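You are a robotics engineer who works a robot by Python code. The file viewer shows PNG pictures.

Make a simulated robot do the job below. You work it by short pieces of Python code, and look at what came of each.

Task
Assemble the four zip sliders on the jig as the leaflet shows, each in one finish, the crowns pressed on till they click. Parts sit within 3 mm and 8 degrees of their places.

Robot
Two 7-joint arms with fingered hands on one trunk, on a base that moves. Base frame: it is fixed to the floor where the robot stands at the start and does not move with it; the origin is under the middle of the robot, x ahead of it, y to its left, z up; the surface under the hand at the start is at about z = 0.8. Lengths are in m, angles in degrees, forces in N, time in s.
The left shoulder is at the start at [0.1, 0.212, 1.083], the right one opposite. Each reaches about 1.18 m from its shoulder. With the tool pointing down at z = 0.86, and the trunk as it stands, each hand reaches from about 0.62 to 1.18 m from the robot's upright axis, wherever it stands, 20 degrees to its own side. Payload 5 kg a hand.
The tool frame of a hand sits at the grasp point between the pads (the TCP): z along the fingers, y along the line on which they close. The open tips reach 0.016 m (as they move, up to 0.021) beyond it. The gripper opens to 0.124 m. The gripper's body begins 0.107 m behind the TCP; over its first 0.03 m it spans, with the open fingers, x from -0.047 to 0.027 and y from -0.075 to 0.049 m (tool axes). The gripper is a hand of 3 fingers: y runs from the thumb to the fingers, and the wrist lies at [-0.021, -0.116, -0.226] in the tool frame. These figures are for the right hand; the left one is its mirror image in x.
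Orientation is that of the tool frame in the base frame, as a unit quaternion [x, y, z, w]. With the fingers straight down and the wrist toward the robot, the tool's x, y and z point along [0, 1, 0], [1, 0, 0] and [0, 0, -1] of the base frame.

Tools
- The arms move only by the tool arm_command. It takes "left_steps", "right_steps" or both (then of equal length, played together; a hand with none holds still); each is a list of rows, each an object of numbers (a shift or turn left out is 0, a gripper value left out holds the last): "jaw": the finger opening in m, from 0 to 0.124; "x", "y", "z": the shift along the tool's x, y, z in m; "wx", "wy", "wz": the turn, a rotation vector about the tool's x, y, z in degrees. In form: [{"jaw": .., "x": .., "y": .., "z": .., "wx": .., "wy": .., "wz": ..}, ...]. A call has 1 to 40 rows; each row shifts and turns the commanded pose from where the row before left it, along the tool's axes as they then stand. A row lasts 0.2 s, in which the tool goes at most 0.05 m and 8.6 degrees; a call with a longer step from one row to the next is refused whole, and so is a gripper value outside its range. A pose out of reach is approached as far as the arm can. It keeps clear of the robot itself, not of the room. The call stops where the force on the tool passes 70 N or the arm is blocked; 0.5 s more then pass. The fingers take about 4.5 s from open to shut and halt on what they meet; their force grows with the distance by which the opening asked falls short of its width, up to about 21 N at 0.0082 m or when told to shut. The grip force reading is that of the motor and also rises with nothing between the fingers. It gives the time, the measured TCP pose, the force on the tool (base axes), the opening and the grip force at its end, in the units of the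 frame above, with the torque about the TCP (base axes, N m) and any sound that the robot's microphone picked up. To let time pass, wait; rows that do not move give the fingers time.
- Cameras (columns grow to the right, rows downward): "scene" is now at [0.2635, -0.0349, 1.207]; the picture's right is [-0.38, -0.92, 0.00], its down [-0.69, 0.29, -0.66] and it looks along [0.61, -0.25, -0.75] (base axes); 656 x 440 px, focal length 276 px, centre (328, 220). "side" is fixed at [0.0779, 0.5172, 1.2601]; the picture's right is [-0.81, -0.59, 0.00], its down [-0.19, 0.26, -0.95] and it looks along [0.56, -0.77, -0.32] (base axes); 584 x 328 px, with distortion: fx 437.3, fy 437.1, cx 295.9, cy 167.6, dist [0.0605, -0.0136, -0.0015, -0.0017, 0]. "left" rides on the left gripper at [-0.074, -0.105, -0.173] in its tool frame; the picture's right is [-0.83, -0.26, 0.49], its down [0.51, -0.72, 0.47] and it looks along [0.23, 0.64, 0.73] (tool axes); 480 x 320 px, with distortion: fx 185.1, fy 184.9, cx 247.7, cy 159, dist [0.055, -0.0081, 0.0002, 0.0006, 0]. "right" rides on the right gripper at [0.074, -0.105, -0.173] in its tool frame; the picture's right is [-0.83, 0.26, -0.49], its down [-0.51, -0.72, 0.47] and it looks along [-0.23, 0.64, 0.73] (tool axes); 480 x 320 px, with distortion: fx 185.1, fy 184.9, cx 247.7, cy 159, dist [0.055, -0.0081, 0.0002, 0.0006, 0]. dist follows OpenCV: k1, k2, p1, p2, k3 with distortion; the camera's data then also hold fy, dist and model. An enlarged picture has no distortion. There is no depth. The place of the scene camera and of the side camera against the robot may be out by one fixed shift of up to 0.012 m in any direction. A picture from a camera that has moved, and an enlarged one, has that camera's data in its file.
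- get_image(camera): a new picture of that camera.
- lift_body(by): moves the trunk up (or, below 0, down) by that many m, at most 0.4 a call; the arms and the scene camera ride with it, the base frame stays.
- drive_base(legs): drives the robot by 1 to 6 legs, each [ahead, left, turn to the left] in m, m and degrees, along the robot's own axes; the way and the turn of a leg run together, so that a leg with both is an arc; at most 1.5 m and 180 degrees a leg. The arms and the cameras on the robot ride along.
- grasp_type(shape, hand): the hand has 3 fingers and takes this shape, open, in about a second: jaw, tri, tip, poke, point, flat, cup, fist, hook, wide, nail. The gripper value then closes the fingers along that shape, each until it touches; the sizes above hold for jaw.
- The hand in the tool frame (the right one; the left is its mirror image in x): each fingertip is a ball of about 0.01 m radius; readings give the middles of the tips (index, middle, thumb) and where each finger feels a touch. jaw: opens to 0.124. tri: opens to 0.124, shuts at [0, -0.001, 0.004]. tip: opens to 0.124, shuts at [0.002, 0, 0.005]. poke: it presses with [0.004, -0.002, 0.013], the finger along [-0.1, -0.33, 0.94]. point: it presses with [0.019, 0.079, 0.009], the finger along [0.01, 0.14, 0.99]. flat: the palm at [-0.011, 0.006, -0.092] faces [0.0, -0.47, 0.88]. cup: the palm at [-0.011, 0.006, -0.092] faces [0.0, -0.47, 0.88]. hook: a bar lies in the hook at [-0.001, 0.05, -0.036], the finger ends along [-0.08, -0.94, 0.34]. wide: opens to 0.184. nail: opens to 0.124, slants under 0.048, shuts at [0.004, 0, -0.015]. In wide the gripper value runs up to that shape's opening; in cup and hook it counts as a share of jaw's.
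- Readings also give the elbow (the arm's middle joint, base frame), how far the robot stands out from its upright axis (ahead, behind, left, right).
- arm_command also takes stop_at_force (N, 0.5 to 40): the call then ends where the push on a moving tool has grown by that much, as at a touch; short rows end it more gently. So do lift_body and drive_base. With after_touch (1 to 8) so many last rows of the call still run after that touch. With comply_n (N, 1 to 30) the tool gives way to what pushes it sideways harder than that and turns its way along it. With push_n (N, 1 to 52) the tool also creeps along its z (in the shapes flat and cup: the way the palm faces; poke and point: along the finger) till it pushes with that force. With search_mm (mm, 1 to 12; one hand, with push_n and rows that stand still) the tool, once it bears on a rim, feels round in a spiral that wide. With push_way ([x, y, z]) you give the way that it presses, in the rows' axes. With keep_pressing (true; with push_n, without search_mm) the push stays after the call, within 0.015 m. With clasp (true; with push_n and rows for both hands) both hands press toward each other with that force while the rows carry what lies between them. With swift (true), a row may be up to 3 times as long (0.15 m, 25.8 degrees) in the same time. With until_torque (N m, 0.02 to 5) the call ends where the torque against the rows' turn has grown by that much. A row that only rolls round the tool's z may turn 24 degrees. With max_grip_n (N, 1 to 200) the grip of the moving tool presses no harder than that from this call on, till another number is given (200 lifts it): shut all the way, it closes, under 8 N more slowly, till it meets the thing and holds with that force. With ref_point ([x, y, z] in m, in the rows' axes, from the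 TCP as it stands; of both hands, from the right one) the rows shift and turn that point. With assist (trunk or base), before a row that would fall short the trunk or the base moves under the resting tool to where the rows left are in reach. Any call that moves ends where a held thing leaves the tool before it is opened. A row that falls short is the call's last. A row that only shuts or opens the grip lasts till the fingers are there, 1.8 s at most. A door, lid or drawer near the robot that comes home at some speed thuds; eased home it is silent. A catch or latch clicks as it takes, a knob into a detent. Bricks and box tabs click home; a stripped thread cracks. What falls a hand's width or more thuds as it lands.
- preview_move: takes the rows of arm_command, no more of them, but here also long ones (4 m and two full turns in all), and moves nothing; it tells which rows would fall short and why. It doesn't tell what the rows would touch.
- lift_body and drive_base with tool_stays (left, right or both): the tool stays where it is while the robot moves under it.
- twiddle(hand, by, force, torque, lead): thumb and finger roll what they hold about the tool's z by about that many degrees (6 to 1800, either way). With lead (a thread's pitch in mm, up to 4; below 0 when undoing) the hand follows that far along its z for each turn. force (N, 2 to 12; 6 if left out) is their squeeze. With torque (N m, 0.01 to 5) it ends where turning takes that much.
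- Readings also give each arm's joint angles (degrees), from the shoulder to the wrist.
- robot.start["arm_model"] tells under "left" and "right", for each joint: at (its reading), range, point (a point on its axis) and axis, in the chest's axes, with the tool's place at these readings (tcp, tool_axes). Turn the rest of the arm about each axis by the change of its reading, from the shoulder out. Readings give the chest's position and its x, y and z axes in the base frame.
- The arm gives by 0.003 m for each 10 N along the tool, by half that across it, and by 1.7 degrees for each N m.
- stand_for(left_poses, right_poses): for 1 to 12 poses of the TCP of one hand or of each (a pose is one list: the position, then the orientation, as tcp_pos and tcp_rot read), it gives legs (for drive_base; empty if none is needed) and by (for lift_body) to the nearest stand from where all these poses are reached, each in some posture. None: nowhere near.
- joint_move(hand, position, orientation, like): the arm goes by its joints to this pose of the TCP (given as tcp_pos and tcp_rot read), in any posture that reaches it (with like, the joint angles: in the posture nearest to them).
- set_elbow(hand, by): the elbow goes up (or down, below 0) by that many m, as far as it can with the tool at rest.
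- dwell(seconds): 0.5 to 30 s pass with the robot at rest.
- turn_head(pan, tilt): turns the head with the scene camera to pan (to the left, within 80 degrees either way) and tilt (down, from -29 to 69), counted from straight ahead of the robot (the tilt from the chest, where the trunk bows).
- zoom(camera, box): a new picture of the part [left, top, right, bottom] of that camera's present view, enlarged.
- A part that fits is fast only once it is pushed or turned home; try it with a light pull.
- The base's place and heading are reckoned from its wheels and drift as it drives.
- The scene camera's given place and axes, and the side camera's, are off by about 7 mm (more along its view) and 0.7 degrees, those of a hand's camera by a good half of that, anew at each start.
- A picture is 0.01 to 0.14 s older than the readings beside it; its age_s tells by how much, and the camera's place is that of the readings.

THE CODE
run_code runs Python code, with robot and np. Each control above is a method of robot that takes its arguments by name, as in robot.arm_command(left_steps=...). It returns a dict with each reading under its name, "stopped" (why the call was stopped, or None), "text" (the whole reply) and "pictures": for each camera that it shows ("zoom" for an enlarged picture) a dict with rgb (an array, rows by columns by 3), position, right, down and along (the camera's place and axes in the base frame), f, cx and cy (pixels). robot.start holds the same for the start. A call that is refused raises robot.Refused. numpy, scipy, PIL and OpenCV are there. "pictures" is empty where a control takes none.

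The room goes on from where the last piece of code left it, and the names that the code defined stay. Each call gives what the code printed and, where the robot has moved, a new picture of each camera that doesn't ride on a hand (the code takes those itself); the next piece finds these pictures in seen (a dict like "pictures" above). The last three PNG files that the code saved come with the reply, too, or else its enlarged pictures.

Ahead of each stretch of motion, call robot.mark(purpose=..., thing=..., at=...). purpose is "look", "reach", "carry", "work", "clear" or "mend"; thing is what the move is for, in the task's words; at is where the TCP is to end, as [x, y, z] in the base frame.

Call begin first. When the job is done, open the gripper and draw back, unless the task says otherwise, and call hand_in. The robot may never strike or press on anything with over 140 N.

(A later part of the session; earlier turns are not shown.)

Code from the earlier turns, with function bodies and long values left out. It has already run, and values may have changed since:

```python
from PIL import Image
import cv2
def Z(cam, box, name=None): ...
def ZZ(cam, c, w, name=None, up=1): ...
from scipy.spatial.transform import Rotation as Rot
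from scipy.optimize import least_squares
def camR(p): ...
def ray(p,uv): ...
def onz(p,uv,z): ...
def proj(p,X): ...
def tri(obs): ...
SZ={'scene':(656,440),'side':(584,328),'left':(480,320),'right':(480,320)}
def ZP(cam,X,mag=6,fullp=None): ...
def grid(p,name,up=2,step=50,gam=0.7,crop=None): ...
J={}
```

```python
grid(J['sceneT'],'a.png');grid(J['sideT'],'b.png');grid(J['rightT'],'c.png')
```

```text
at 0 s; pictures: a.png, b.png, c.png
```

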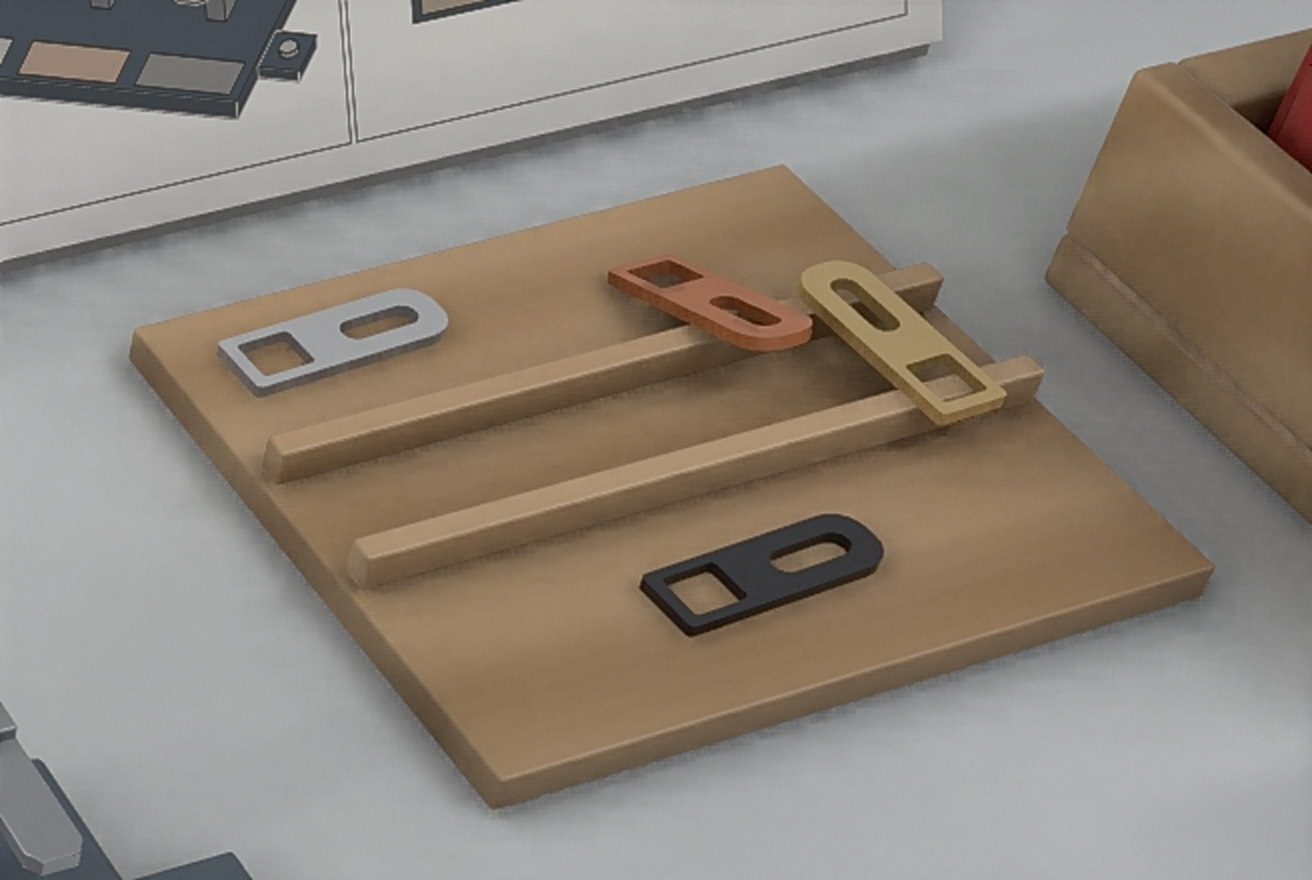

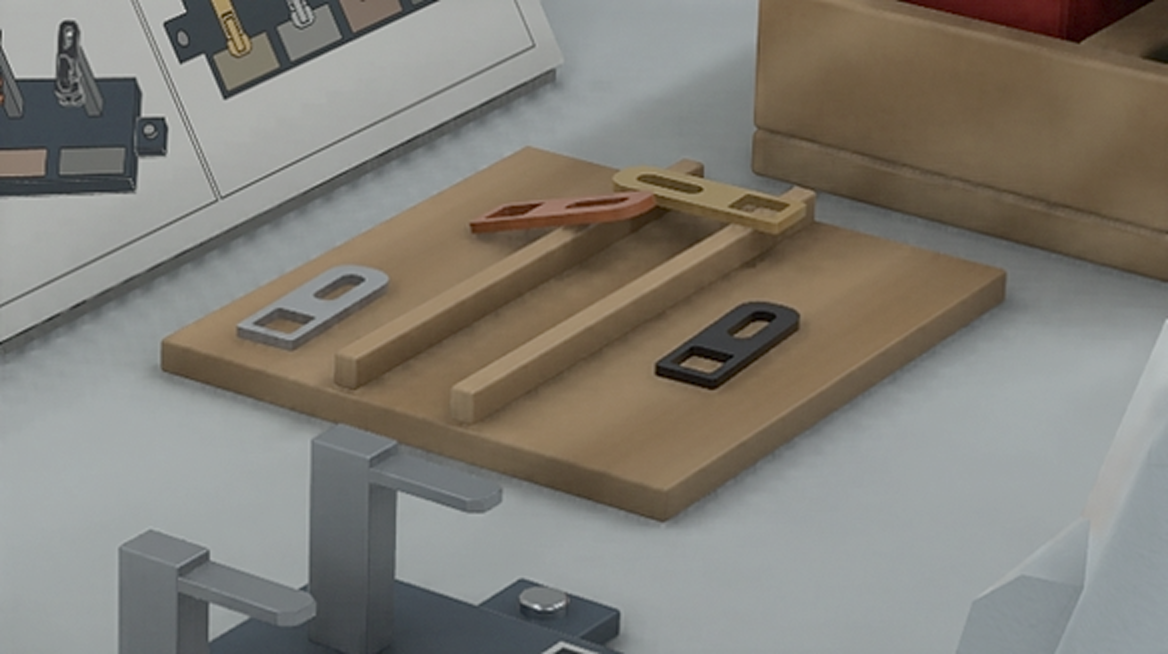

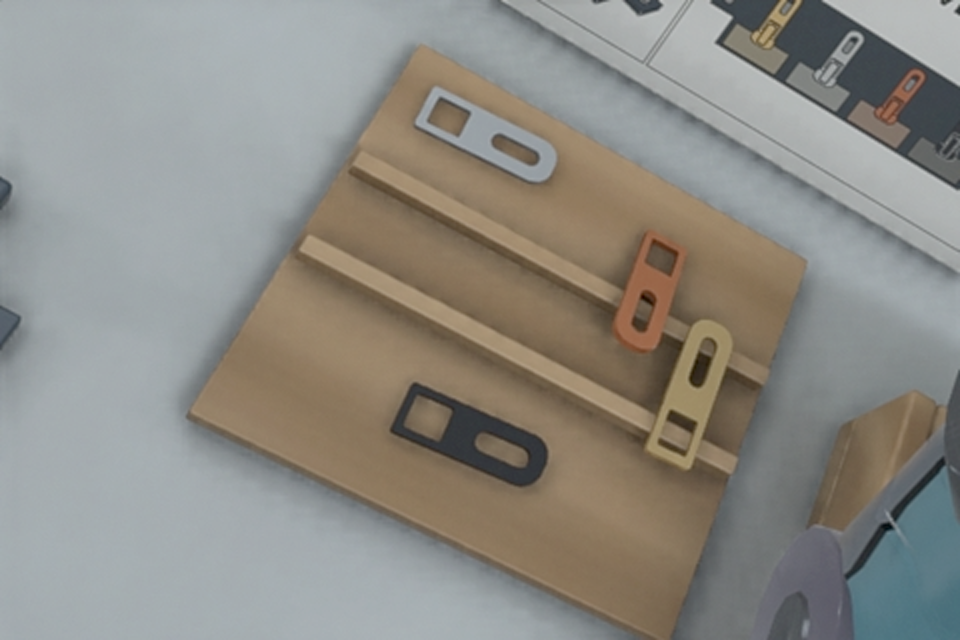

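```python
grid(J['leftB'],'a.png')
J['leftB2']=ZP('left',[0.705,0.025,0.815],mag=6); grid(J['leftB2'],'b.png')
J['rightT2']=ZP('right',[0.63,-0.445,0.815],mag=8); grid(J['rightT2'],'c.png')
```

```text
at 0 s; pictures: a.png, b.png, c.png
```

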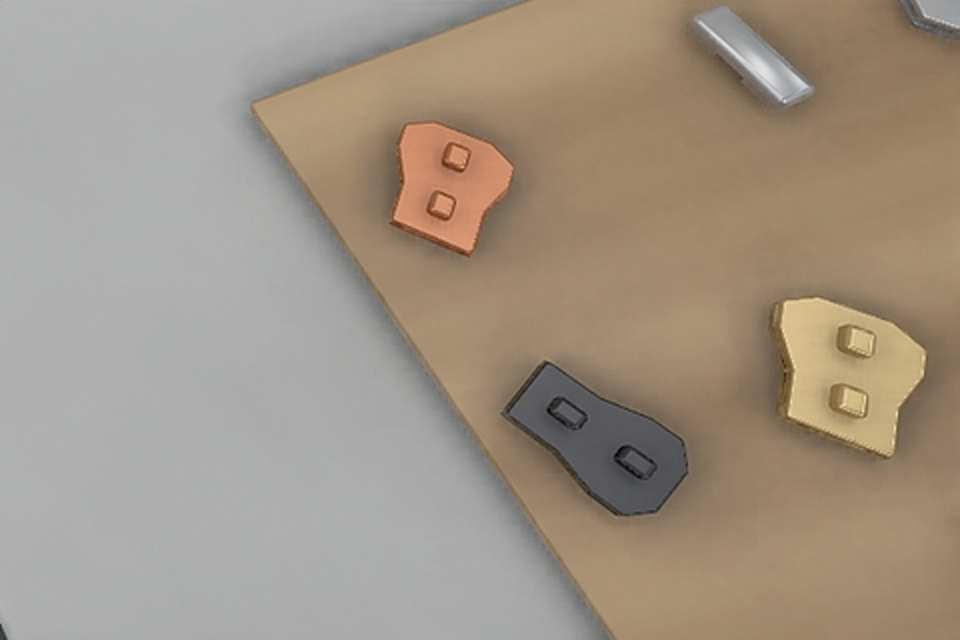

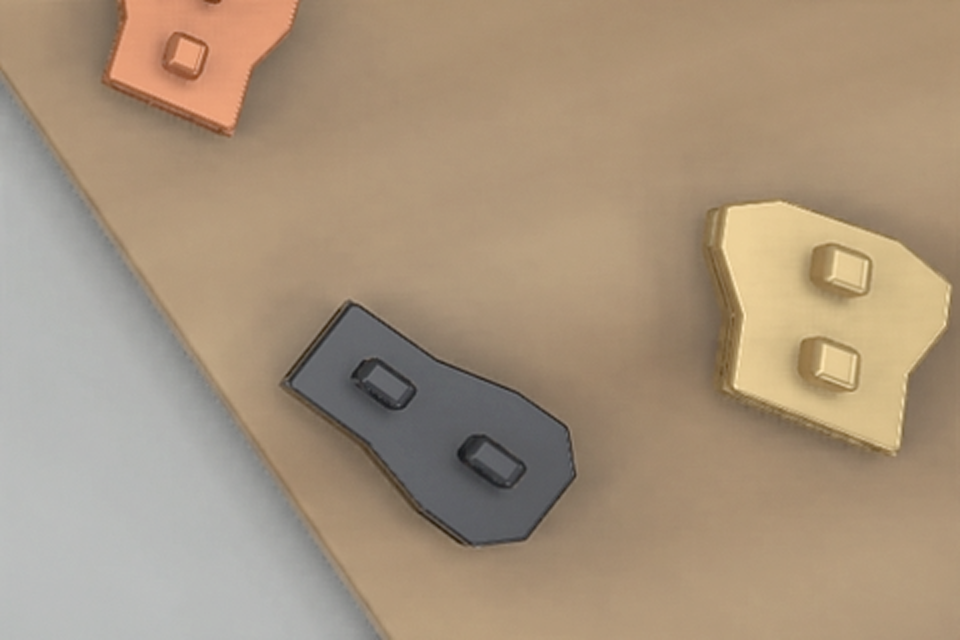

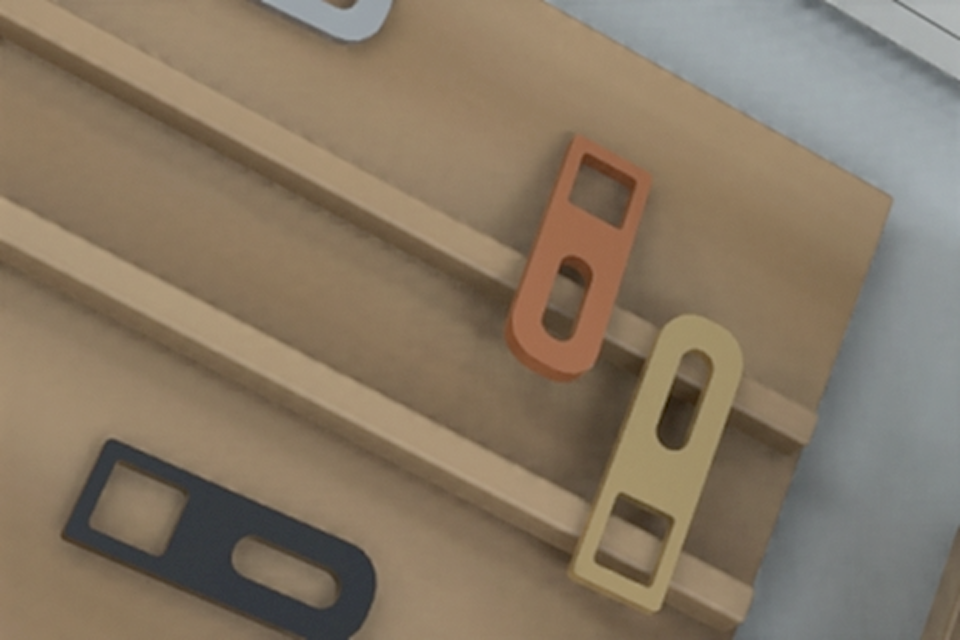

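```python
O={}
def add(img,**kw):
    O.setdefault(img,{}).update(kw)
add('sceneL',lab0BL=(391,676),lab0BR=(731,578),lab0FR=(772,699),lab0FL=(422,804),lab1BL=(796,558),lab1BR=(1116,464),lab1FR=(1168,577),lab1FL=(839,677),lab2BL=(1178,444),lab2FL=(1230,558),
 top0BL=(425,254),top0BR=(493,237),top0FR=(513,305),top0FL=(445,324),top1BL=(832,147),top1BR=(896,129),top1FR=(923,196),top1FL=(860,213),top2BL=(1215,44),top2BR=(1276,28),top2FR=(1309,93),top2FL=(1249,110),
 tip0FL=(501,464),tip0FR=(546,452),tip1FL=(924,346),tip1FR=(966,334),bas0FL=(489,502),bas0FR=(552,484),bas1FL=(876,392),bas1FR=(936,376),bas2FL=(1243,287),bas2FR=(1299,272),brd0FR=(516,125),bot0FR=(520,156))
add('sceneR',lab2BL=(228,718),lab2BR=(532,630),lab2FR=(592,738),lab2FL=(281,832),lab3BL=(591,611),lab3BR=(878,527),lab3FR=(945,630),lab3FL=(653,718),lab1BR=(166,739),lab1FR=(217,851),
 top2BL=(266,318),top2BR=(326,302),top2FR=(359,366),top2FL=(299,383),top3BL=(630,221),top3BR=(686,206),top3FR=(724,266),top3FL=(667,282),tip2FL=(374,506),tip2FR=(413,495),tip3FL=(750,399),tip3FR=(787,389),bas2FL=(293,561),bas3FL=(640,462),bas3FR=(694,447),brd1FL=(1207,318),bot1FL=(1200,346))
add('sideL',lab0BL=(497,525),lab0BR=(694,399),lab0FR=(797,441),lab0FL=(600,573),lab1BL=(731,375),lab1BR=(911,260),lab1FR=(1011,298),lab1FL=(834,417),lab2BL=(944,237),lab2BR=(1107,133),lab2FL=(1045,275),
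 top0BL=(394,173),top0BR=(434,149),top0FR=(494,174),top0FL=(456,198),top1BL=(628,42),top1BR=(664,21),top1FR=(724,44),top1FL=(690,66),tip0FL=(582,250),tip0FR=(605,236),tip1FL=(812,113),tip1FR=(833,101),
 bas0FL=(462,422),bas0FR=(498,399),bas0BL=(400,397),bas1FL=(692,281),bas1FR=(724,260),bas1BL=(631,258),bas2FL=(899,152),brd0FR=(220,251),bot0FR=(221,287))
add('sideR',lab2BL=(422,555),lab2BR=(585,451),lab2FR=(683,486),lab2FL=(523,593),lab3BL=(616,431),lab3BR=(765,335),lab3FR=(859,367),lab3FL=(714,466),
 top1BL=(107,361),top1BR=(142,340),top1FR=(202,362),top1FL=(168,384),top2BL=(319,243),top2BR=(352,223),top2FR=(410,244),top2FL=(379,264),top3BL=(512,135),top3BR=(541,117),top3FR=(598,136),top3FL=(570,154),bas3FL=(566,353),bas2FL=(378,470),brd1BL=(362,36),bot1BL=(362,65),brd1FL=(867,185),bot1FL=(866,215))
add('rightL',top1BL=(517,281),top1BR=(584,316),top1FR=(494,380),top1FL=(424,345),top0BL=(65,45),top0BR=(136,82),top0FR=(35,146),bas1FR=(569,513),bas1BR=(652,452),bas0FR=(152,303),bas0BR=(247,241),tip1FL=(256,485),tip1FR=(303,508),lab0BR=(116,496),lab1BL=(191,533),brd0FR=(700,54),bot0FR=(710,77))
add('rightR',top3BL=(706,170),top3BR=(762,199),top3FR=(697,267),top3FL=(640,238),top2FR=(308,67),top2FL=(245,36),lab2BL=(11,208),lab2BR=(340,368),lab2FR=(217,491),lab3BL=(404,399),lab3BR=(711,548),lab3FL=(284,522),tip3FL=(524,385),tip3FR=(561,403),tip2FL=(106,179),tip2FR=(148,200))
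add('sceneB',brd0BL=(184,310),brd0BR=(1019,124),brd0FR=(1177,598),brd0FL=(223,846),bot0FR=(1181,629),bot0FL=(240,875),lug2M=(283,346),lug2W=(331,307),lug0M=(538,482),lug0W=(581,440),lug3M=(270,503),lug3W=(307,538),lug1M=(935,202),lug1W=(888,181))
add('sideB',brd0BL=(56,364),brd0BR=(674,75),brd0FR=(1121,264),brd0FL=(510,603),bot0BL=(59,399),bot0FL=(512,640),bot0FR=(1122,297),lug2M=(240,310),lug2W=(253,282),lug0M=(573,312),lug0W=(577,285),lug3M=(355,388),lug3W=(413,395),lug1M=(707,96),lug1W=(652,96))
add('rightB',brd0BL=(328,108),brd0BR=(796,397),lug2M=(277,151),lug2W=(331,159),lug0M=(243,303),lug0W=(301,307),lug3M=(121,195),lug3W=(102,221),lug1M=(651,380),lug1W=(652,354))
add('leftB',brd0BL=(250,103),lug2M=(442,204),lug2W=(456,156),lug0M=(852,402),lug0W=(859,341),lug3M=(567,413),lug3W=(636,462))
add('leftB2',lug0M=(834,365),lug0W=(846,269),lug3M=(385,384),lug3W=(494,462),lug2M=(186,53))
add('sceneT',brd1BL=(134,330),brd1BR=(783,164),brd1FR=(1214,568),brd1FL=(499,781),bot1FL=(493,809),bot1FR=(1205,594),bot1BL=(130,358))
add('sideT',brd1BL=(162,341),brd1BR=(527,146),brd1FR=(1005,271),brd1FL=(665,492),bot1BL=(162,370),bot1FL=(664,521),bot1FR=(1004,298))
add('rightT',brd1BL=(420,44),brd1BR=(807,261),brd1FL=(188,413))
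P=dict(jx=.56,jy=-.15,jyaw=-.04,pitch=.06,pl=.014,pw=.01,zt=.865,zj=.815,zg=.862,tl=.025,tw=.007,la0=-.042,la1=-.02,lw=.05,z0=.805,
 b0x=.71,b0y=-.008,b0yaw=-.04,b0l=.13,b0w=.147,b0z=.812,b1x=.613,b1y=-.41,b1yaw=-.04,b1l=.147,b1w=.14,b1z=.812,zl=.826,ld=.011,
 u0x=.70,u0y=.005,u0a=2.3,u1x=.745,u1y=-.06,u1a=-2.6,u2x=.755,u2y=.04,u2a=2.3,u3x=.705,u3y=.05,u3a=.4)
for c in ('scene','side','left','right'):
    for k in range(6): P[c+str(k)]=0.
def Rz(a): return Rot.from_euler('z',a).as_matrix()
def feat(P,n):
    t,i,s=n[:3],int(n[3]),n[4:]
    if t=='lug':
        sg=1 if s=='M' else -1; a=P[f'u{i}a']
        return np.array([P[f'u{i}x']+sg*P['ld']/2*np.cos(a),P[f'u{i}y']+sg*P['ld']/2*np.sin(a),P['zl']])
    B=s[0]=='B'; L=1 if s[1]=='L' else -1
    if t in('brd','bot'):
        return np.array([P[f'b{i}x'],P[f'b{i}y'],0])+Rz(P[f'b{i}yaw'])@np.array([(1 if B else -1)*P[f'b{i}l']/2,L*P[f'b{i}w']/2,P[f'b{i}z'] if t=='brd' else P['z0']])
    b=(1.5-i)*P['pitch']
    v={'lab':[P['la1'] if B else P['la0'],b+L*P['lw']/2,P['zj']+.0002],'top':[P['pl']*B,b+L*P['pw']/2,P['zt']],'bas':[P['pl']*B,b+L*P['pw']/2,P['zj']],'tip':[-P['tl'],b+L*P['tw']/2,P['zg']]}[t]
    return np.array([P['jx'],P['jy'],0])+Rz(P['jyaw'])@np.array(v)
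def corr(p,P):
    c=p['cam']; d=np.array([P[c+str(k)] for k in range(6)]); R=camR(p)
    q=dict(p); q['position']=p['position']+R@d[:3]; R2=R@Rot.from_rotvec(d[3:]).as_matrix()
    q['right'],q['down'],q['along']=R2.T; return q
keys=list(P)
def res(x):
    Q=dict(zip(keys,x)); r=[]
    for img,ob in O.items():
        q=corr(J[img],Q); X=np.array([feat(Q,n) for n in ob]); r.append(((proj(q,X)-np.array(list(ob.values()))/2)/0.7).ravel())
    for c,s,a in (('scene',.006,.008),('side',.006,.008),('left',.003,.005),('right',.003,.005)):
        r.append([Q[c+str(k)]/(s if k<3 else a) for k in range(6)])
    return np.concatenate(r)
s=least_squares(res,[P[k] for k in keys],x_scale='jac')
P=dict(zip(keys,s.x)); cov=np.linalg.inv(s.jac.T@s.jac)
print(np.sqrt(np.mean(s.fun**2)))
print({k:(round(v*1000,2),round(1000*np.sqrt(cov[i,i]),2)) for i,(k,v) in enumerate(P.items())}.__repr__().replace('np.float64',''))
for img,ob in O.items():
    q=corr(J[img],P); X=np.array([feat(P,n) for n in ob]); e=proj(q,X)-np.array(list(ob.values()))/2; print(img,e.mean(0),np.abs(e).max())
```

```text
0.6571832808555157
{'jx': ((564.81), (2.14)), 'jy': ((-160.15), (2.12)), 'jyaw': ((-37.3), (2.8)), 'pitch': ((59.84), (0.34)), 'pl': ((13.47), (0.1)), 'pw': ((9.44), (0.08)), 'zt': ((853.68), (2.99)), 'zj': ((811.84), (3.18)), 'zg': ((851.79), (3.0)), 'tl': ((24.83), (0.16)), 'tw': ((5.91), (0.1)), 'la0': ((-47.13), (0.28)), 'la1': ((-25.27), (0.16)), 'lw': ((49.87), (0.29)), 'z0': ((802.07), (3.23)), 'b0x': ((709.55), (2.51)), 'b0y': ((-17.33), (2.16)), 'b0yaw': ((-36.39), (2.85)), 'b0l': ((128.62), (0.76)), 'b0w': ((148.99), (0.86)), 'b0z': ((809.27), (3.2)), 'b1x': ((619.02), (2.43)), 'b1y': ((-426.62), (2.95)), 'b1yaw': ((-22.28), (2.94)), 'b1l': ((128.61), (0.76)), 'b1w': ((149.24), (0.89)), 'b1z':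 ((808.77), (3.2)), 'zl': ((822.75), (3.14)), 'ld': ((10.99), (0.1)), 'u0x': ((698.13), (2.47)), 'u0y': ((-2.29), (2.17)), 'u0a': ((2330.81), (10.64)), 'u1x': ((743.01), (2.61)), 'u1y': ((-70.46), (2.18)), 'u1a': ((-2509.34), (26.23)), 'u2x': ((747.62), (2.64)), 'u2y': ((32.63), (2.24)), 'u2a': ((2256.77), (16.12)), 'u3x': ((700.75), (2.48)), 'u3y': ((40.24), (2.22)), 'u3a': ((425.04), (13.8)), 'scene0': ((7.65), (2.14)), 'scene1': ((-6.45), (2.27)), 'scene2': ((0.65), (2.08)), 'scene3': ((-5.17), (0.93)), 'scene4': ((2.31), (1.95)), 'scene5': ((-2.78), (2.11)), 'side0': ((-1.34), (2.89)), 'side1': ((-4.71), (2.39)), 'side2': ((-0.45), (4.33)), 'side3': ((-7.59), (0.73)), 'side4': ((2.41), (2.69)), 'side5': ((-2.01), (1.07)), 'left0': ((-1.12), (2.29)), 'left1': ((-0.7), (2.26)), 'left2': ((1.99), (2.25)), 'left3': ((-2.14), (4.11)), 'left4': ((-5.19), (4.22)), 'left5': ((-3.46), (3.69)), 'right0': ((-2.57), (2.43)), 'right1': ((2.24), (2.26)), 'right2': ((-1.09), (2.06)), 'right3': ((-0.31), (1.68)), 'right4': ((0.25), (1.69)), 'right5': ((4.35), (2.15))}
sceneL [-0.0191  0.0296] 1.6446970615496355
sceneR [ 0.0152 -0.0312] 1.2027169043057881
sideL [-0.1085 -0.1547] 1.086105582633536
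sideR [0.1442 0.1427] 0.9184394148765023
rightL [0.0732 0.0661] 1.6210955075428046
rightR [-0.0891  0.0024] 1.2115227114929894
sceneB [-0.0086 -0.1043] 0.7539536851856781
sideB [0.0375 0.0806] 1.055502758815578
rightB [-0.0208 -0.1288] 0.7923385169526682
leftB [ 0.0321 -0.0924] 0.5968657481418234
leftB2 [-0.0406  0.0944] 0.36875264051894874
sceneT [0.0445 0.2096] 1.9073018557089654
sideT [-0.1144  0.0207] 0.5056405723657349
rightT [ 0.1374 -0.2997] 0.8738861803954592
at 0 s; pictures: none, as the robot has not moved
```

```python
def res2(x):
    Q=dict(zip(keys,x)); return np.concatenate([res(x),[(Q['pitch']-.06)/1e-5]])
s=least_squares(res2,[P[k] for k in keys],x_scale='jac'); P=dict(zip(keys,s.x))
print({k:round(float(v)*1000,2) for k,v in P.items()})
def ortho(q,o,ex,ey,xr,yr,ppm=20,gam=0.7,gstep=5):
    # image x = ex, image y(down) = -ey ; units mm
    xs=np.arange(xr[0],xr[1],1/ppm)+.5/ppm; ys=np.arange(yr[1],yr[0],-1/ppm)-.5/ppm
    X,Y=np.meshgrid(xs,ys); W=np.array(o)+(X[...,None]*np.array(ex)+Y[...,None]*np.array(ey))/1000
    uv=proj(q,W.reshape(-1,3)).reshape(X.shape+(2,)).astype(np.float32)-.5
    im=cv2.remap((255*(q['rgb']/255.)**gam).astype(np.uint8),uv[...,0],uv[...,1],cv2.INTER_CUBIC)
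    if gstep:
      ov=im.copy()
      for g in range(int(np.ceil(xr[0]/gstep))*gstep,int(xr[1])+1,gstep):
        u=int((g-xr[0])*ppm); cv2.line(ov,(u,0),(u,im.shape[0]),(0,255,255) if g else (255,0,0),1); cv2.putText(ov,str(g),(u+2,12),0,.45,(0,0,255),1)
      for g in range(int(np.ceil(yr[0]/gstep))*gstep,int(yr[1])+1,gstep):
        v=int((yr[1]-g)*ppm); cv2.line(ov,(0,v),(im.shape[1],v),(0,255,255) if g else (255,0,0),1); cv2.putText(ov,str(g),(2,v-2),0,.45,(0,0,255),1)
      im=cv2.addWeighted(im,.55,ov,.45,0)
    return im
def save(n,rows):
    rows=[np.hstack([np.pad(i,((0,max(j.shape[0] for j in r)-i.shape[0]),(0,2),(0,0))) for i in r]) for r in rows]
    w=max(r.shape[1] for r in rows)
    Image.fromarray(np.vstack([np.pad(r,((0,2),(0,w-r.shape[1]),(0,0))) for r in rows])).save(n)
def bodyframe(i,z): 
    R=Rz(P[f'u{i}a']); return np.array([P[f'u{i}x'],P[f'u{i}y'],P['b0z']+z]),R[:,0],R[:,1]
save('a.png',[[ortho(corr(J[k],P),*bodyframe(0,.008),(-17,17),(-13,13),18) for k in ks] for ks in (('leftB2','sceneB'),('sideB','rightB'))])
```

```text
{'jx': 565.06, 'jy': -160.39, 'jyaw': -37.32, 'pitch': 60.0, 'pl': 13.51, 'pw': 9.47, 'zt': 852.63, 'zj': 810.68, 'zg': 850.74, 'tl': 24.9, 'tw': 5.93, 'la0': -47.25, 'la1': -25.34, 'lw': 50.0, 'z0': 800.89, 'b0x': 710.19, 'b0y': -17.2, 'b0yaw': -36.41, 'b0l': 128.96, 'b0w': 149.38, 'b0z': 808.11, 'b1x': 619.42, 'b1y': -427.58, 'b1yaw': -22.29, 'b1l': 128.95, 'b1w': 149.64, 'b1z': 807.6, 'zl': 821.62, 'ld': 11.02, 'u0x': 698.74, 'u0y': -2.11, 'u0a': 2330.83, 'u1x': 743.74, 'u1y': -70.47, 'u1a': -2509.34, 'u2x': 748.37, 'u2y': 32.89, 'u2a': 2256.84, 'u3x': 701.37, 'u3y': 40.52, 'u3a': 425.02, 'scene0': 7.77, 'scene1': -6.0, 'scene2': 0.38, 'scene3': -5.18, 'scene4': 2.35, 'scene5': -2.78, 'side0': -1.45, 'side1': -4.15, 'side2':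 -2.21, 'side3': -7.59, 'side4': 2.44, 'side5': -2.01, 'left0': -1.5, 'left1': -0.85, 'left2': 2.36, 'left3': -1.86, 'left4': -5.69, 'left5': -3.4, 'right0': -1.96, 'right1': 2.64, 'right2': -0.99, 'right3': -0.34, 'right4': 0.27, 'right5': 4.34}
at 0 s; pictures: a.png
```

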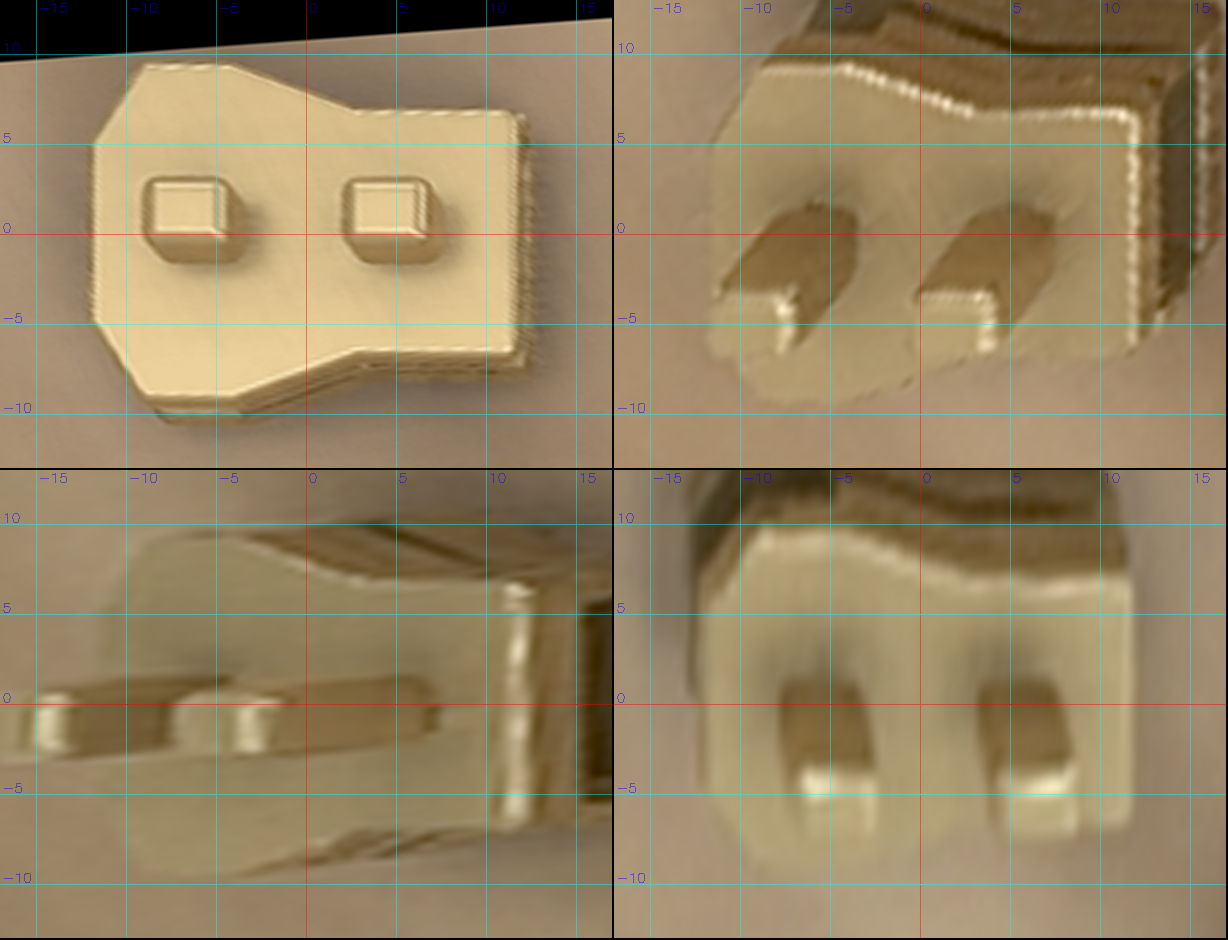

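```python
o,ex,ey=bodyframe(0,0); ez=np.array([0,0,1.])
J['sideG']=ZP('side',o,mag=16); J['sideP0']=ZP('side',[.555,-.07,.85],mag=16)
a=ortho(corr(J['sideG'],P),o+ex*.012,ey,ez,(-10,10),(-3,12),30,gstep=2)
RJ=Rz(P['jyaw']); 
def post(i): return np.array([P['jx'],P['jy'],P['zg']])+Rz(P['jyaw'])@np.array([0,(1.5-i)*.06,0])
b=ortho(corr(J['sideP0'],P),post(0)+RJ[:,1]*.0047,-RJ[:,0],ez,(-3,30),(-8,6),24,gstep=2)
tb=onz(corr(J['rightT'],P),(470/2,435/2),P['b1z']+.0025)
e=onz(corr(J['rightT'],P),(545/2,465/2),P['b1z']+.0025)-onz(corr(J['rightT'],P),(402/2,406/2),P['b1z']+.0025); e/=np.linalg.norm(e)
c=ortho(corr(J['rightT2'],P),tb,e,np.cross(ez,e),(-24,24),(-11,11),14)
d=ortho(corr(J['sceneT'],P),tb,e,np.cross(ez,e),(-24,24),(-11,11),14)
save('a.png',[[a,b],[c,d]]); print(tb,e)
J['sideC']=ZP('side',[.69,-.035,.812],mag=16);J['sceneC']=ZP('scene',[.69,-.03,.815],mag=16)
grid(J['sideC'],'b.png');grid(J['sceneC'],'c.png')
```

```text
[ 0.5813 -0.4224  0.8101] [ 0.0478 -0.9989  0.    ]
at 0 s; pictures: a.png, b.png, c.png
```

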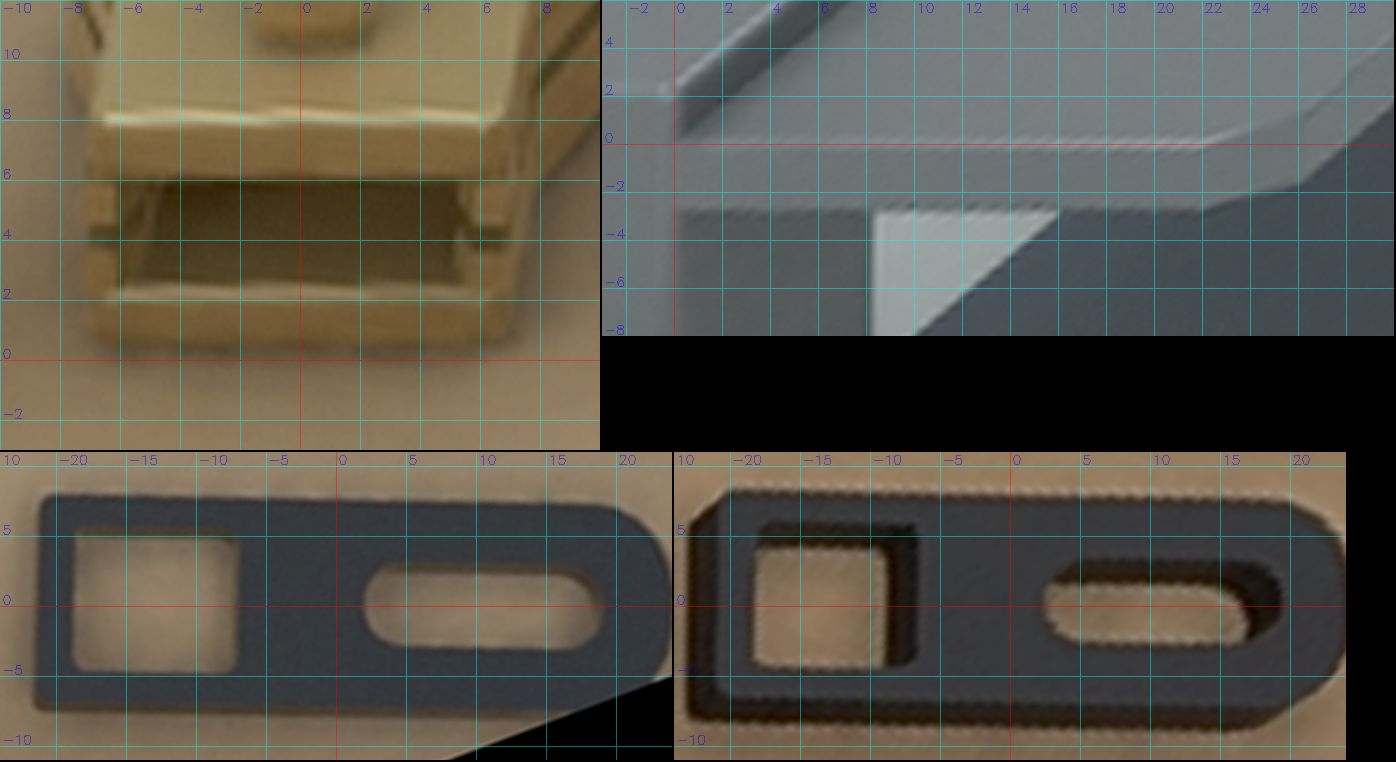

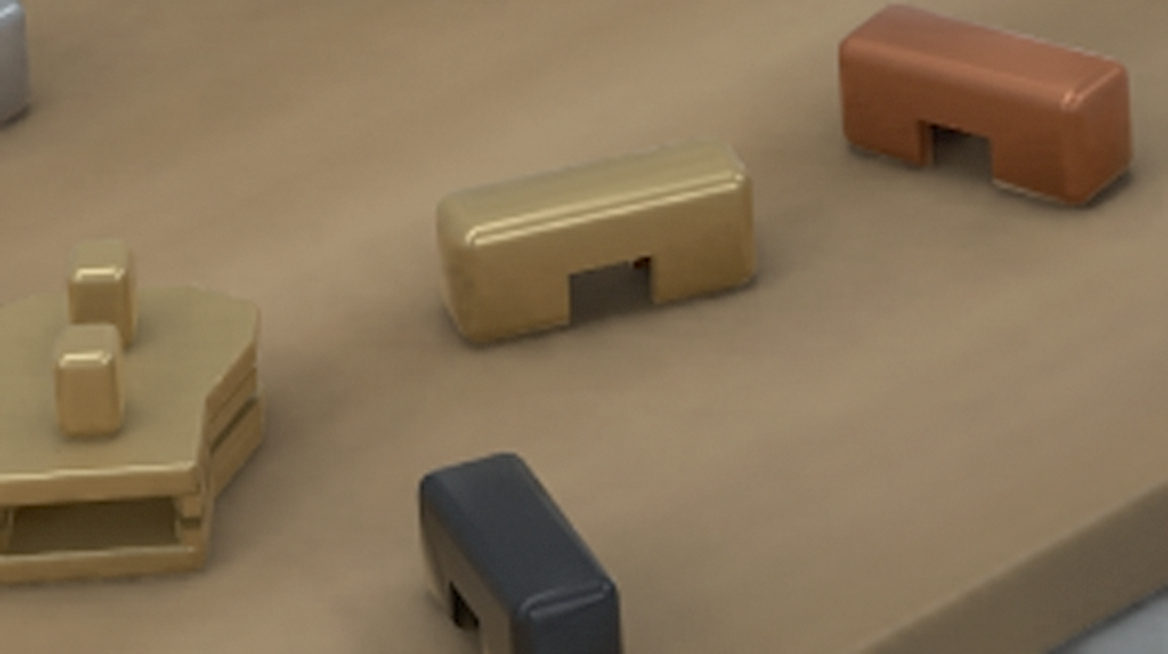

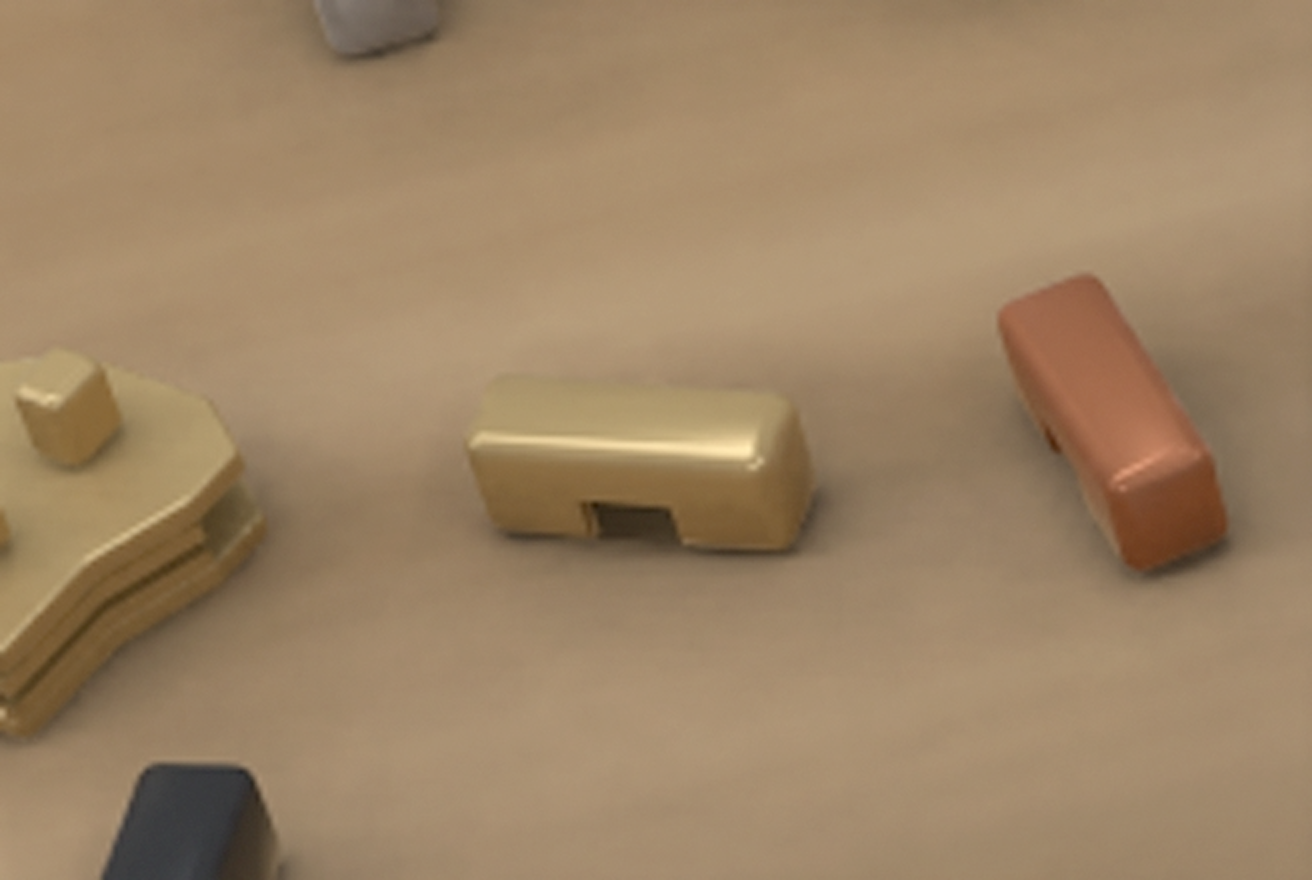

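```python
pl_=ZZ('scene',(421,131),50); pl_['cam']='scene'; grid(pl_,'a.png',gam=.6)
```

```text
at 0 s; pictures: a.png
```

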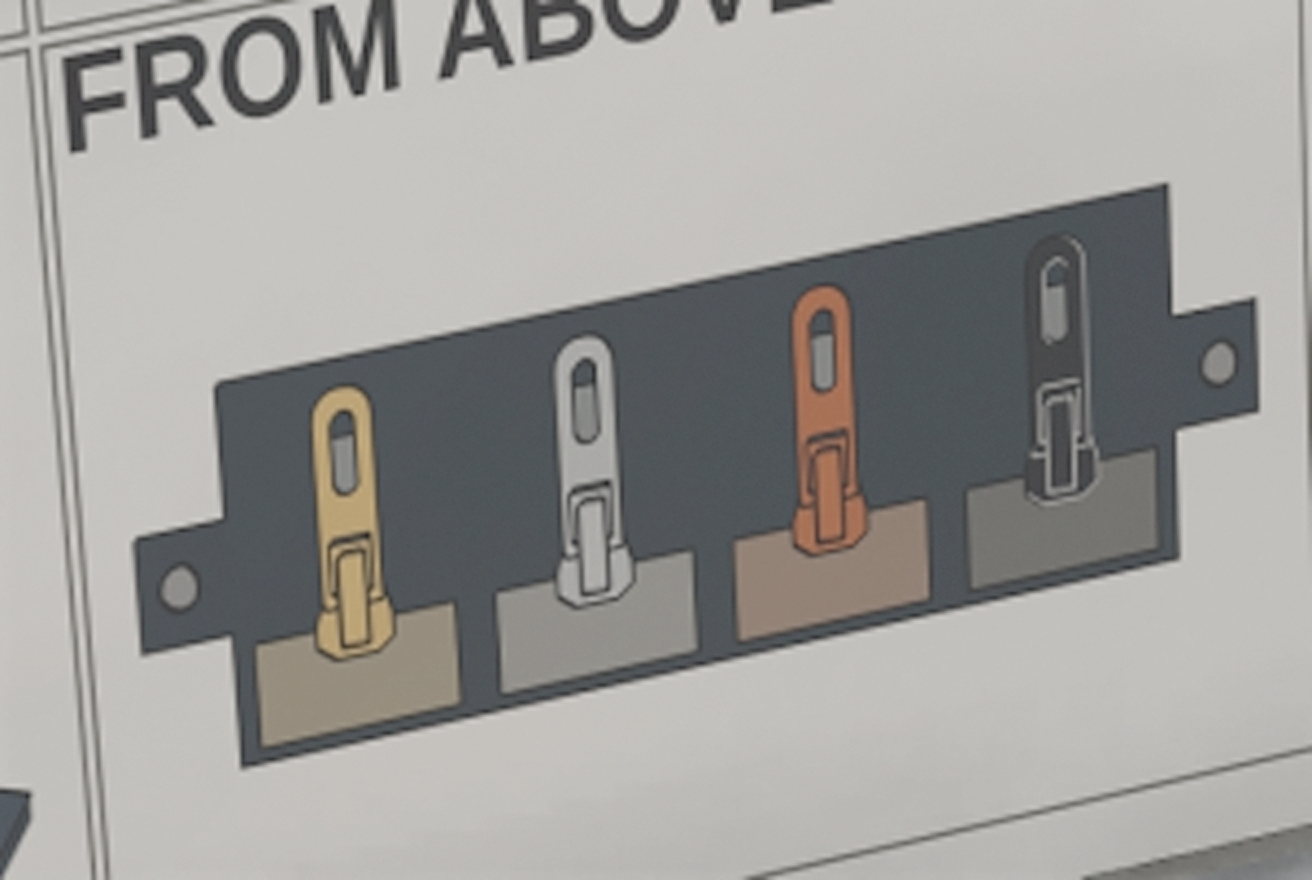

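```python
src=np.array([(255,645),(456,602),(461,702),(262,748),(966,490),(1157,449),(1159,547),(970,591),(496,593),(697,649),(733,541),(930,598)],float)
la0,la1=-47.25,-25.34
dst=np.array([(la1,115),(la1,65),(la0,65),(la0,115),(la1,-65),(la1,-115),(la0,-115),(la0,-65),(la1,55),(la0,5),(la1,-5),(la0,-55)],float)
def tojig(X): return (np.array(X)-[P['jx'],P['jy'],P['zg']])@Rz(P['jyaw'])*1000
c1=tojig(onz(corr(J['sceneL'],P),(288/2,405/2),P['zj'])); c2=tojig(onz(corr(J['rightR'],P),(962/2,288/2),P['zj'])); print(c1,c2)
src=np.vstack([src,[(215,383),(1168,184)]]); dst=np.vstack([dst,[(c1[0],120),(c1[0],-120)]])
H,_=cv2.findHomography(src,dst)
for n,uv in dict(nose=(356,657),tabend=(341,387),postback=(343,435),crownfront=(355,645),crownback=(351,548),winback=(350,535),bar=(332,608),nose2=(831,553),tabend2=(821,285),crownf2=(830,541),crownb2=(827,445)).items():
    print(n,cv2.perspectiveTransform(np.array([[uv]],float),H)[0,0])
AM=robot.start['arm_model']
def fk(h,q,chest=None):
    m=AM[h]; R=np.eye(3); t=np.zeros(3); pts=[]
    for i in range(7):
        a=np.array(m['axis'][i]);a=a/np.linalg.norm(a); p=np.array(m['point'][i]); pts.append(R@p+t)
        Ri=Rot.from_rotvec(a*np.radians(q[i]-m['at'][i])).as_matrix()
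        t=t+R@(p-Ri@p); R=R@Ri
    cp,cR=chest if chest else (np.array(robot.start['chest position']),np.array(robot.start['chest axes']).T)
    return cp+cR@(R@np.array(m['tcp'])+t), cR@R@np.array(m['tool_axes']).T, [cp+cR@p for p in pts]
for h in ('left','right'): print(fk(h,AM[h]['at']))
def toolR(head,tiltx=0,tilty=0):
    a=np.radians(head); y=np.array([np.cos(a),np.sin(a),0]); z=np.array([0,0,-1.])
    return np.stack([np.cross(y,z),y,z],1)@Rot.from_rotvec(np.radians([tiltx,tilty,0])).as_matrix()
```

```text
[ 28.5192 119.5009 -40.0595] [  29.263  -119.7324  -40.0595]
nose [-32.6471  90.4545]
tabend [22.8606 89.658 ]
postback [13.1336 89.9597]
crownfront [-30.132   90.5003]
crownback [-10.0985  89.8727]
winback [-7.4083 89.9021]
bar [-21.507   95.5115]
nose2 [-32.7641 -29.8887]
tabend2 [ 23.0715 -30.2429]
crownf2 [-30.2053 -29.7639]
crownb2 [-10.0783 -30.0402]
(array([0.8154, 0.1818, 1.065 ]), array([[-0.    ,  1.    , -0.0001],
       [ 1.    ,  0.    ,  0.0001],
       [ 0.0001, -0.0001, -1.    ]]), [array([0.0989, 0.1286, 1.082 ]), array([0.0989, 0.2124, 1.082 ]), array([0.2177, 0.2767, 1.0335]), array([0.5138, 0.4116, 0.9467]), array([0.5957, 0.3535, 1.0523]), array([0.6997, 0.2031, 1.2905]), array([0.7328, 0.2031, 1.2466])])
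(array([ 0.5495, -0.4215,  1.0826]), array([[ 0.0006,  1.    , -0.0001],
       [ 1.    , -0.0006,  0.0001],
       [ 0.0002, -0.0001, -1.    ]]), [array([ 0.0989, -0.1273,  1.082 ]), array([ 0.0989, -0.211 ,  1.082 ]), array([ 0.0713, -0.3406,  1.1373]), array([ 0.0406, -0.6449,  1.2783]), array([ 0.177 , -0.5983,  1.3003]), array([ 0.4337, -0.4428,  1.3081]), array([ 0.4669, -0.4428,  1.2642])])
at 0 s; pictures: none, as the robot has not moved
```

```python
import time
def rv2R(a,th):
    K=np.array([[0,-a[2],a[1]],[a[2],0,-a[0]],[-a[1],a[0],0]]); return np.eye(3)+np.sin(th)*K+(1-np.cos(th))*K@K
AX={h:[np.array(a)/np.linalg.norm(a) for a in AM[h]['axis']] for h in AM}
PT={h:np.array(AM[h]['point']) for h in AM}
CH0=(np.array(robot.start['chest position']),np.array(robot.start['chest axes']).T)
def fkj(h,q,chest=CH0):
    m=AM[h]; R=chest[1].copy(); t=chest[0].copy(); pts=[];ax=[]
    for i in range(7):
        p=PT[h][i]; pts.append(R@p+t); ax.append(R@AX[h][i])
        Ri=rv2R(AX[h][i],np.radians(q[i]-m['at'][i])); t=t+R@(p-Ri@p); R=R@Ri
    X=R@np.array(m['tcp'])+t; pts=np.array(pts); ax=np.array(ax)
    return X,R@np.array(m['tool_axes']).T,pts,np.vstack([np.cross(ax,X-pts).T,ax.T])
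def ik(h,X,R,q0,chest=CH0,it=60):
    lo,hi=np.array(AM[h]['range']).T; q=np.clip(np.array(q0,float),lo,hi)
    for k in range(it):
        x,r,pts,Jm=fkj(h,q,chest); e=np.concatenate([X-x,0.3*Rot.from_matrix(R@r.T).as_rotvec()]); Jm[3:]*=.3
        m=np.minimum(q-lo,hi-q); g=np.where(m<35,(35-m),0)*np.sign((lo+hi)/2-q)*(0.15 if k<it-10 else 0)
        Jp=Jm.T@np.linalg.inv(Jm@Jm.T+1e-4*np.eye(6)); dq=np.degrees(Jp@e)+(np.eye(7)-Jp@Jm)@g
        dq*=min(1,12/ (np.abs(dq).max()+1e-9)); q=np.clip(q+dq,lo,hi)
    return q,np.linalg.norm(e),np.minimum(q-lo,hi-q).min(),pts
t0=time.time()
for h,locs in (('left',{'B':(.72,-.02,.83),'J':(.545,-.16,.86)}),('right',{'B':(.744,-.07,.83),'J':(.545,-.16,.86),'T':(.64,-.45,.83)})):
  for n,X in locs.items():
    print(h,n)
    for sg in (1,-1):
      q=AM[h]['at']
      for hd in range(0,151,30):
        q,e,m,pts=ik(h,np.array(X),toolR(sg*hd),q)
        print('  ',sg*hd,round(e,4),round(m),np.round(q),pts[3])
print(time.time()-t0)
```

```text
left B
   0 0.0 18 [107.  30. -72. 116.  42. -97.  75.] [0.5102 0.4214 0.9506]
   30 0.0 23 [ 140.   22. -108.  111.   64.  -92.  121.] [0.5448 0.3619 1.1766]
   60 0.0 20 [ 146.   13. -117.  102.   84.  -95.  145.] [0.5492 0.2865 1.2301]
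   90 0.0 7 [ 149.    6. -122.   91.  104.  -98.  165.] [0.549  0.2349 1.2466]
   120 0.0084 0 [ 158.   -6. -143.   81.  138.  -88.  172.] [0.5169 0.142  1.3066]
   150 0.1412 0 [ 161.  -11. -147.   76.  164.  -87.  172.] [0.4987 0.0979 1.3212]
   0 0.0 18 [107.  30. -72. 116.  42. -97.  75.] [0.5102 0.4214 0.9506]
   -30 0.0 29 [108.  36. -71. 115.  53. -77.  46.] [0.4886 0.4658 0.9634]
   -60 0.0 35 [109.  38. -71. 109.  74. -65.   8.] [0.4828 0.4786 0.9729]
   -90 0.0 45 [109.  35. -70.  99.  96. -70. -31.] [0.4973 0.4559 0.9717]
   -120 0.0 33 [114.  29. -75.  88. 112. -82. -63.] [0.5253 0.4152 0.9971]
   -150 0.0 27 [129.  23. -97.  79. 130. -88. -97.] [0.5542 0.3631 1.0956]
left J
   0 0.0 18 [ 141.   11. -101.  126.   63.  -91.  117.] [0.5616 0.2697 1.1952]
   30 0.0 19 [ 149.    2. -106.  119.   81.  -96.  144.] [0.5463 0.1946 1.2542]
   60 0.0 7 [ 154.   -5. -111.  109.  101.  -97.  165.] [0.5261 0.1403 1.288 ]
   90 0.0056 0 [ 169.  -16. -127.  100.  133.  -82.  172.] [0.4442 0.0514 1.3735]
   120 0.0698 0 [ 170.  -23. -140.   94.  163.  -79.  172.] [0.43   0.0042 1.3599]
   150 0.1546 0 [ 170.  -23. -146.   89.  164.  -82.  172.] [0.4324 0.007  1.3591]
   0 0.0 18 [ 141.   11. -101.  126.   63.  -91.  117.] [0.5616 0.2697 1.1952]
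   -30 0.0 15 [135.  20. -98. 129.  57. -76.  86.] [0.5554 0.343  1.1505]
   -60 0.0 18 [135.  26. -98. 126.  66. -55.  50.] [0.5407 0.3886 1.1448]
   -90 0.0 26 [135.  27. -98. 118.  93. -46.   2.] [0.5389 0.3946 1.14  ]
   -120 0.0 35 [128.  23. -92. 109. 115. -59. -41.] [0.5528 0.3672 1.0955]
   -150 0.0 37 [125.  16. -88. 100. 124. -78. -70.] [0.5678 0.3135 1.0736]
right B
   0 0.0 7 [-38. 140.  68. 117.  57. -68.  87.] [ 0.4776 -0.4908  1.1742]
   30 0.0 12 [-38. 135.  67. 114.  66. -48.  51.] [ 0.4521 -0.5244  1.1671]
   60 0.0 12 [-38. 135.  66. 107.  99. -38.  -2.] [ 0.4504 -0.527   1.1645]
   90 0.0 8 [-40. 139.  68.  96. 128. -49. -52.] [ 0.4726 -0.5025  1.1569]
   120 0.0 3 [-45. 144.  74.  86. 135. -71. -82.] [ 0.5051 -0.4616  1.1314]
   150 0.0519 0 [ -48.  147.   77.   78.  133.  -90. -105.] [ 0.5179 -0.4422  1.1168]
   0 0.0 7 [-38. 140.  68. 117.  57. -68.  87.] [ 0.4776 -0.4908  1.1742]
   -30 0.0071 0 [-39. 147.  69. 114.  62. -87. 114.] [ 0.508  -0.4434  1.176 ]
   -60 0.0746 0 [ -44.  147.   75.  106.   71. -105.  137.] [ 0.5141 -0.4425  1.1466]
   -90 0.1262 0 [ -47.  147.   78.   97.   84. -115.  162.] [ 0.5166 -0.4422  1.1295]
   -120 0.1472 0 [ -39.  147.   65.   89.  108. -107.  172.] [ 0.507  -0.4443  1.1779]
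   -150 0.2082 0 [-24. 147.  38.  87. 141. -85. 172.] [ 0.4706 -0.4529  1.2651]
right J
   0 0.0345 0 [-19. 124.  53. 144.  55. -71.  97.] [ 0.3484 -0.5934  1.2295]
   30 0.0 0 [-18. 115.  51. 144.  62. -51.  58.] [ 0.2944 -0.6345  1.1942]
   60 0.0 8 [-17. 113.  49. 136.  91. -39.   6.] [ 0.2842 -0.64    1.1907]
   90 0.0 16 [-26. 115.  59. 128. 120. -48. -42.] [ 0.3146 -0.63    1.1719]
   120 0.0 24 [-34. 121.  67. 120. 131. -65. -73.] [ 0.3645 -0.6026  1.1612]
   150 0.0 18 [-37. 129.  70. 115. 134. -81. -96.] [ 0.4147 -0.5628  1.1637]
   0 0.0345 0 [-19. 124.  53. 144.  55. -71.  97.] [ 0.3484 -0.5934  1.2295]
   -30 0.0098 0 [-24. 134.  60. 144.  65. -91. 128.] [ 0.4151 -0.536   1.2387]
   -60 0.0 4 [-23. 143.  59. 138.  82. -98. 156.] [ 0.454  -0.4728  1.2706]
   -90 0.0235 0 [-21. 147.  55. 130. 101. -97. 172.] [ 0.4599 -0.4469  1.2924]
   -120 0.0933 0 [ -9. 147.  39. 123. 124. -81. 172.] [ 0.4125 -0.4526  1.3531]
   -150 0.1536 0 [ -1. 147.  24. 119. 148. -68. 172.] [ 0.3756 -0.4592  1.3854]
right T
   0 0.0 20 [ 40.  84.  -3. 124.  63. -63.  38.] [ 0.1377 -0.6866  1.0321]
   30 0.0 28 [ 25.  95.   4. 116.  95. -45.  -5.] [ 0.1424 -0.6875  1.1178]
   60 0.0 37 [  5. 102.  19. 106. 127. -50. -54.] [ 0.1861 -0.676   1.1616]
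   90 0.0 28 [-18. 106.  44.  97. 136. -69. -84.] [ 0.2398 -0.6646  1.1496]
   120 0.0 28 [ -28.  112.   53.   90.  136.  -86. -107.] [ 0.2962 -0.6428  1.1515]
   150 0.0 19 [ -25.  121.   45.   89.  134.  -96. -132.] [ 0.3452 -0.609   1.1876]
   0 0.0 20 [ 40.  84.  -3. 124.  63. -63.  38.] [ 0.1377 -0.6866  1.0321]
   -30 0.0 17 [ 63.  78. -25. 127.  48. -86.  70.] [ 0.1794 -0.6758  0.9947]
   -60 0.0 10 [  94.   74.  -58.  125.   48. -105.  101.] [ 0.2431 -0.6637  1.0149]
   -90 0.0 5 [ 140.   68. -109.  118.   67. -110.  137.] [ 0.3063 -0.642   1.1193]
   -120 0.0 2 [ 145.   61. -117.  109.   85. -113.  164.] [ 0.3468 -0.6161  1.1502]
   -150 0.0606 0 [ 162.   50. -144.   99.  112. -100.  172.] [ 0.3763 -0.5686  1.2412]
1.090501070022583
at 0 s; pictures: none, as the robot has not moved
```

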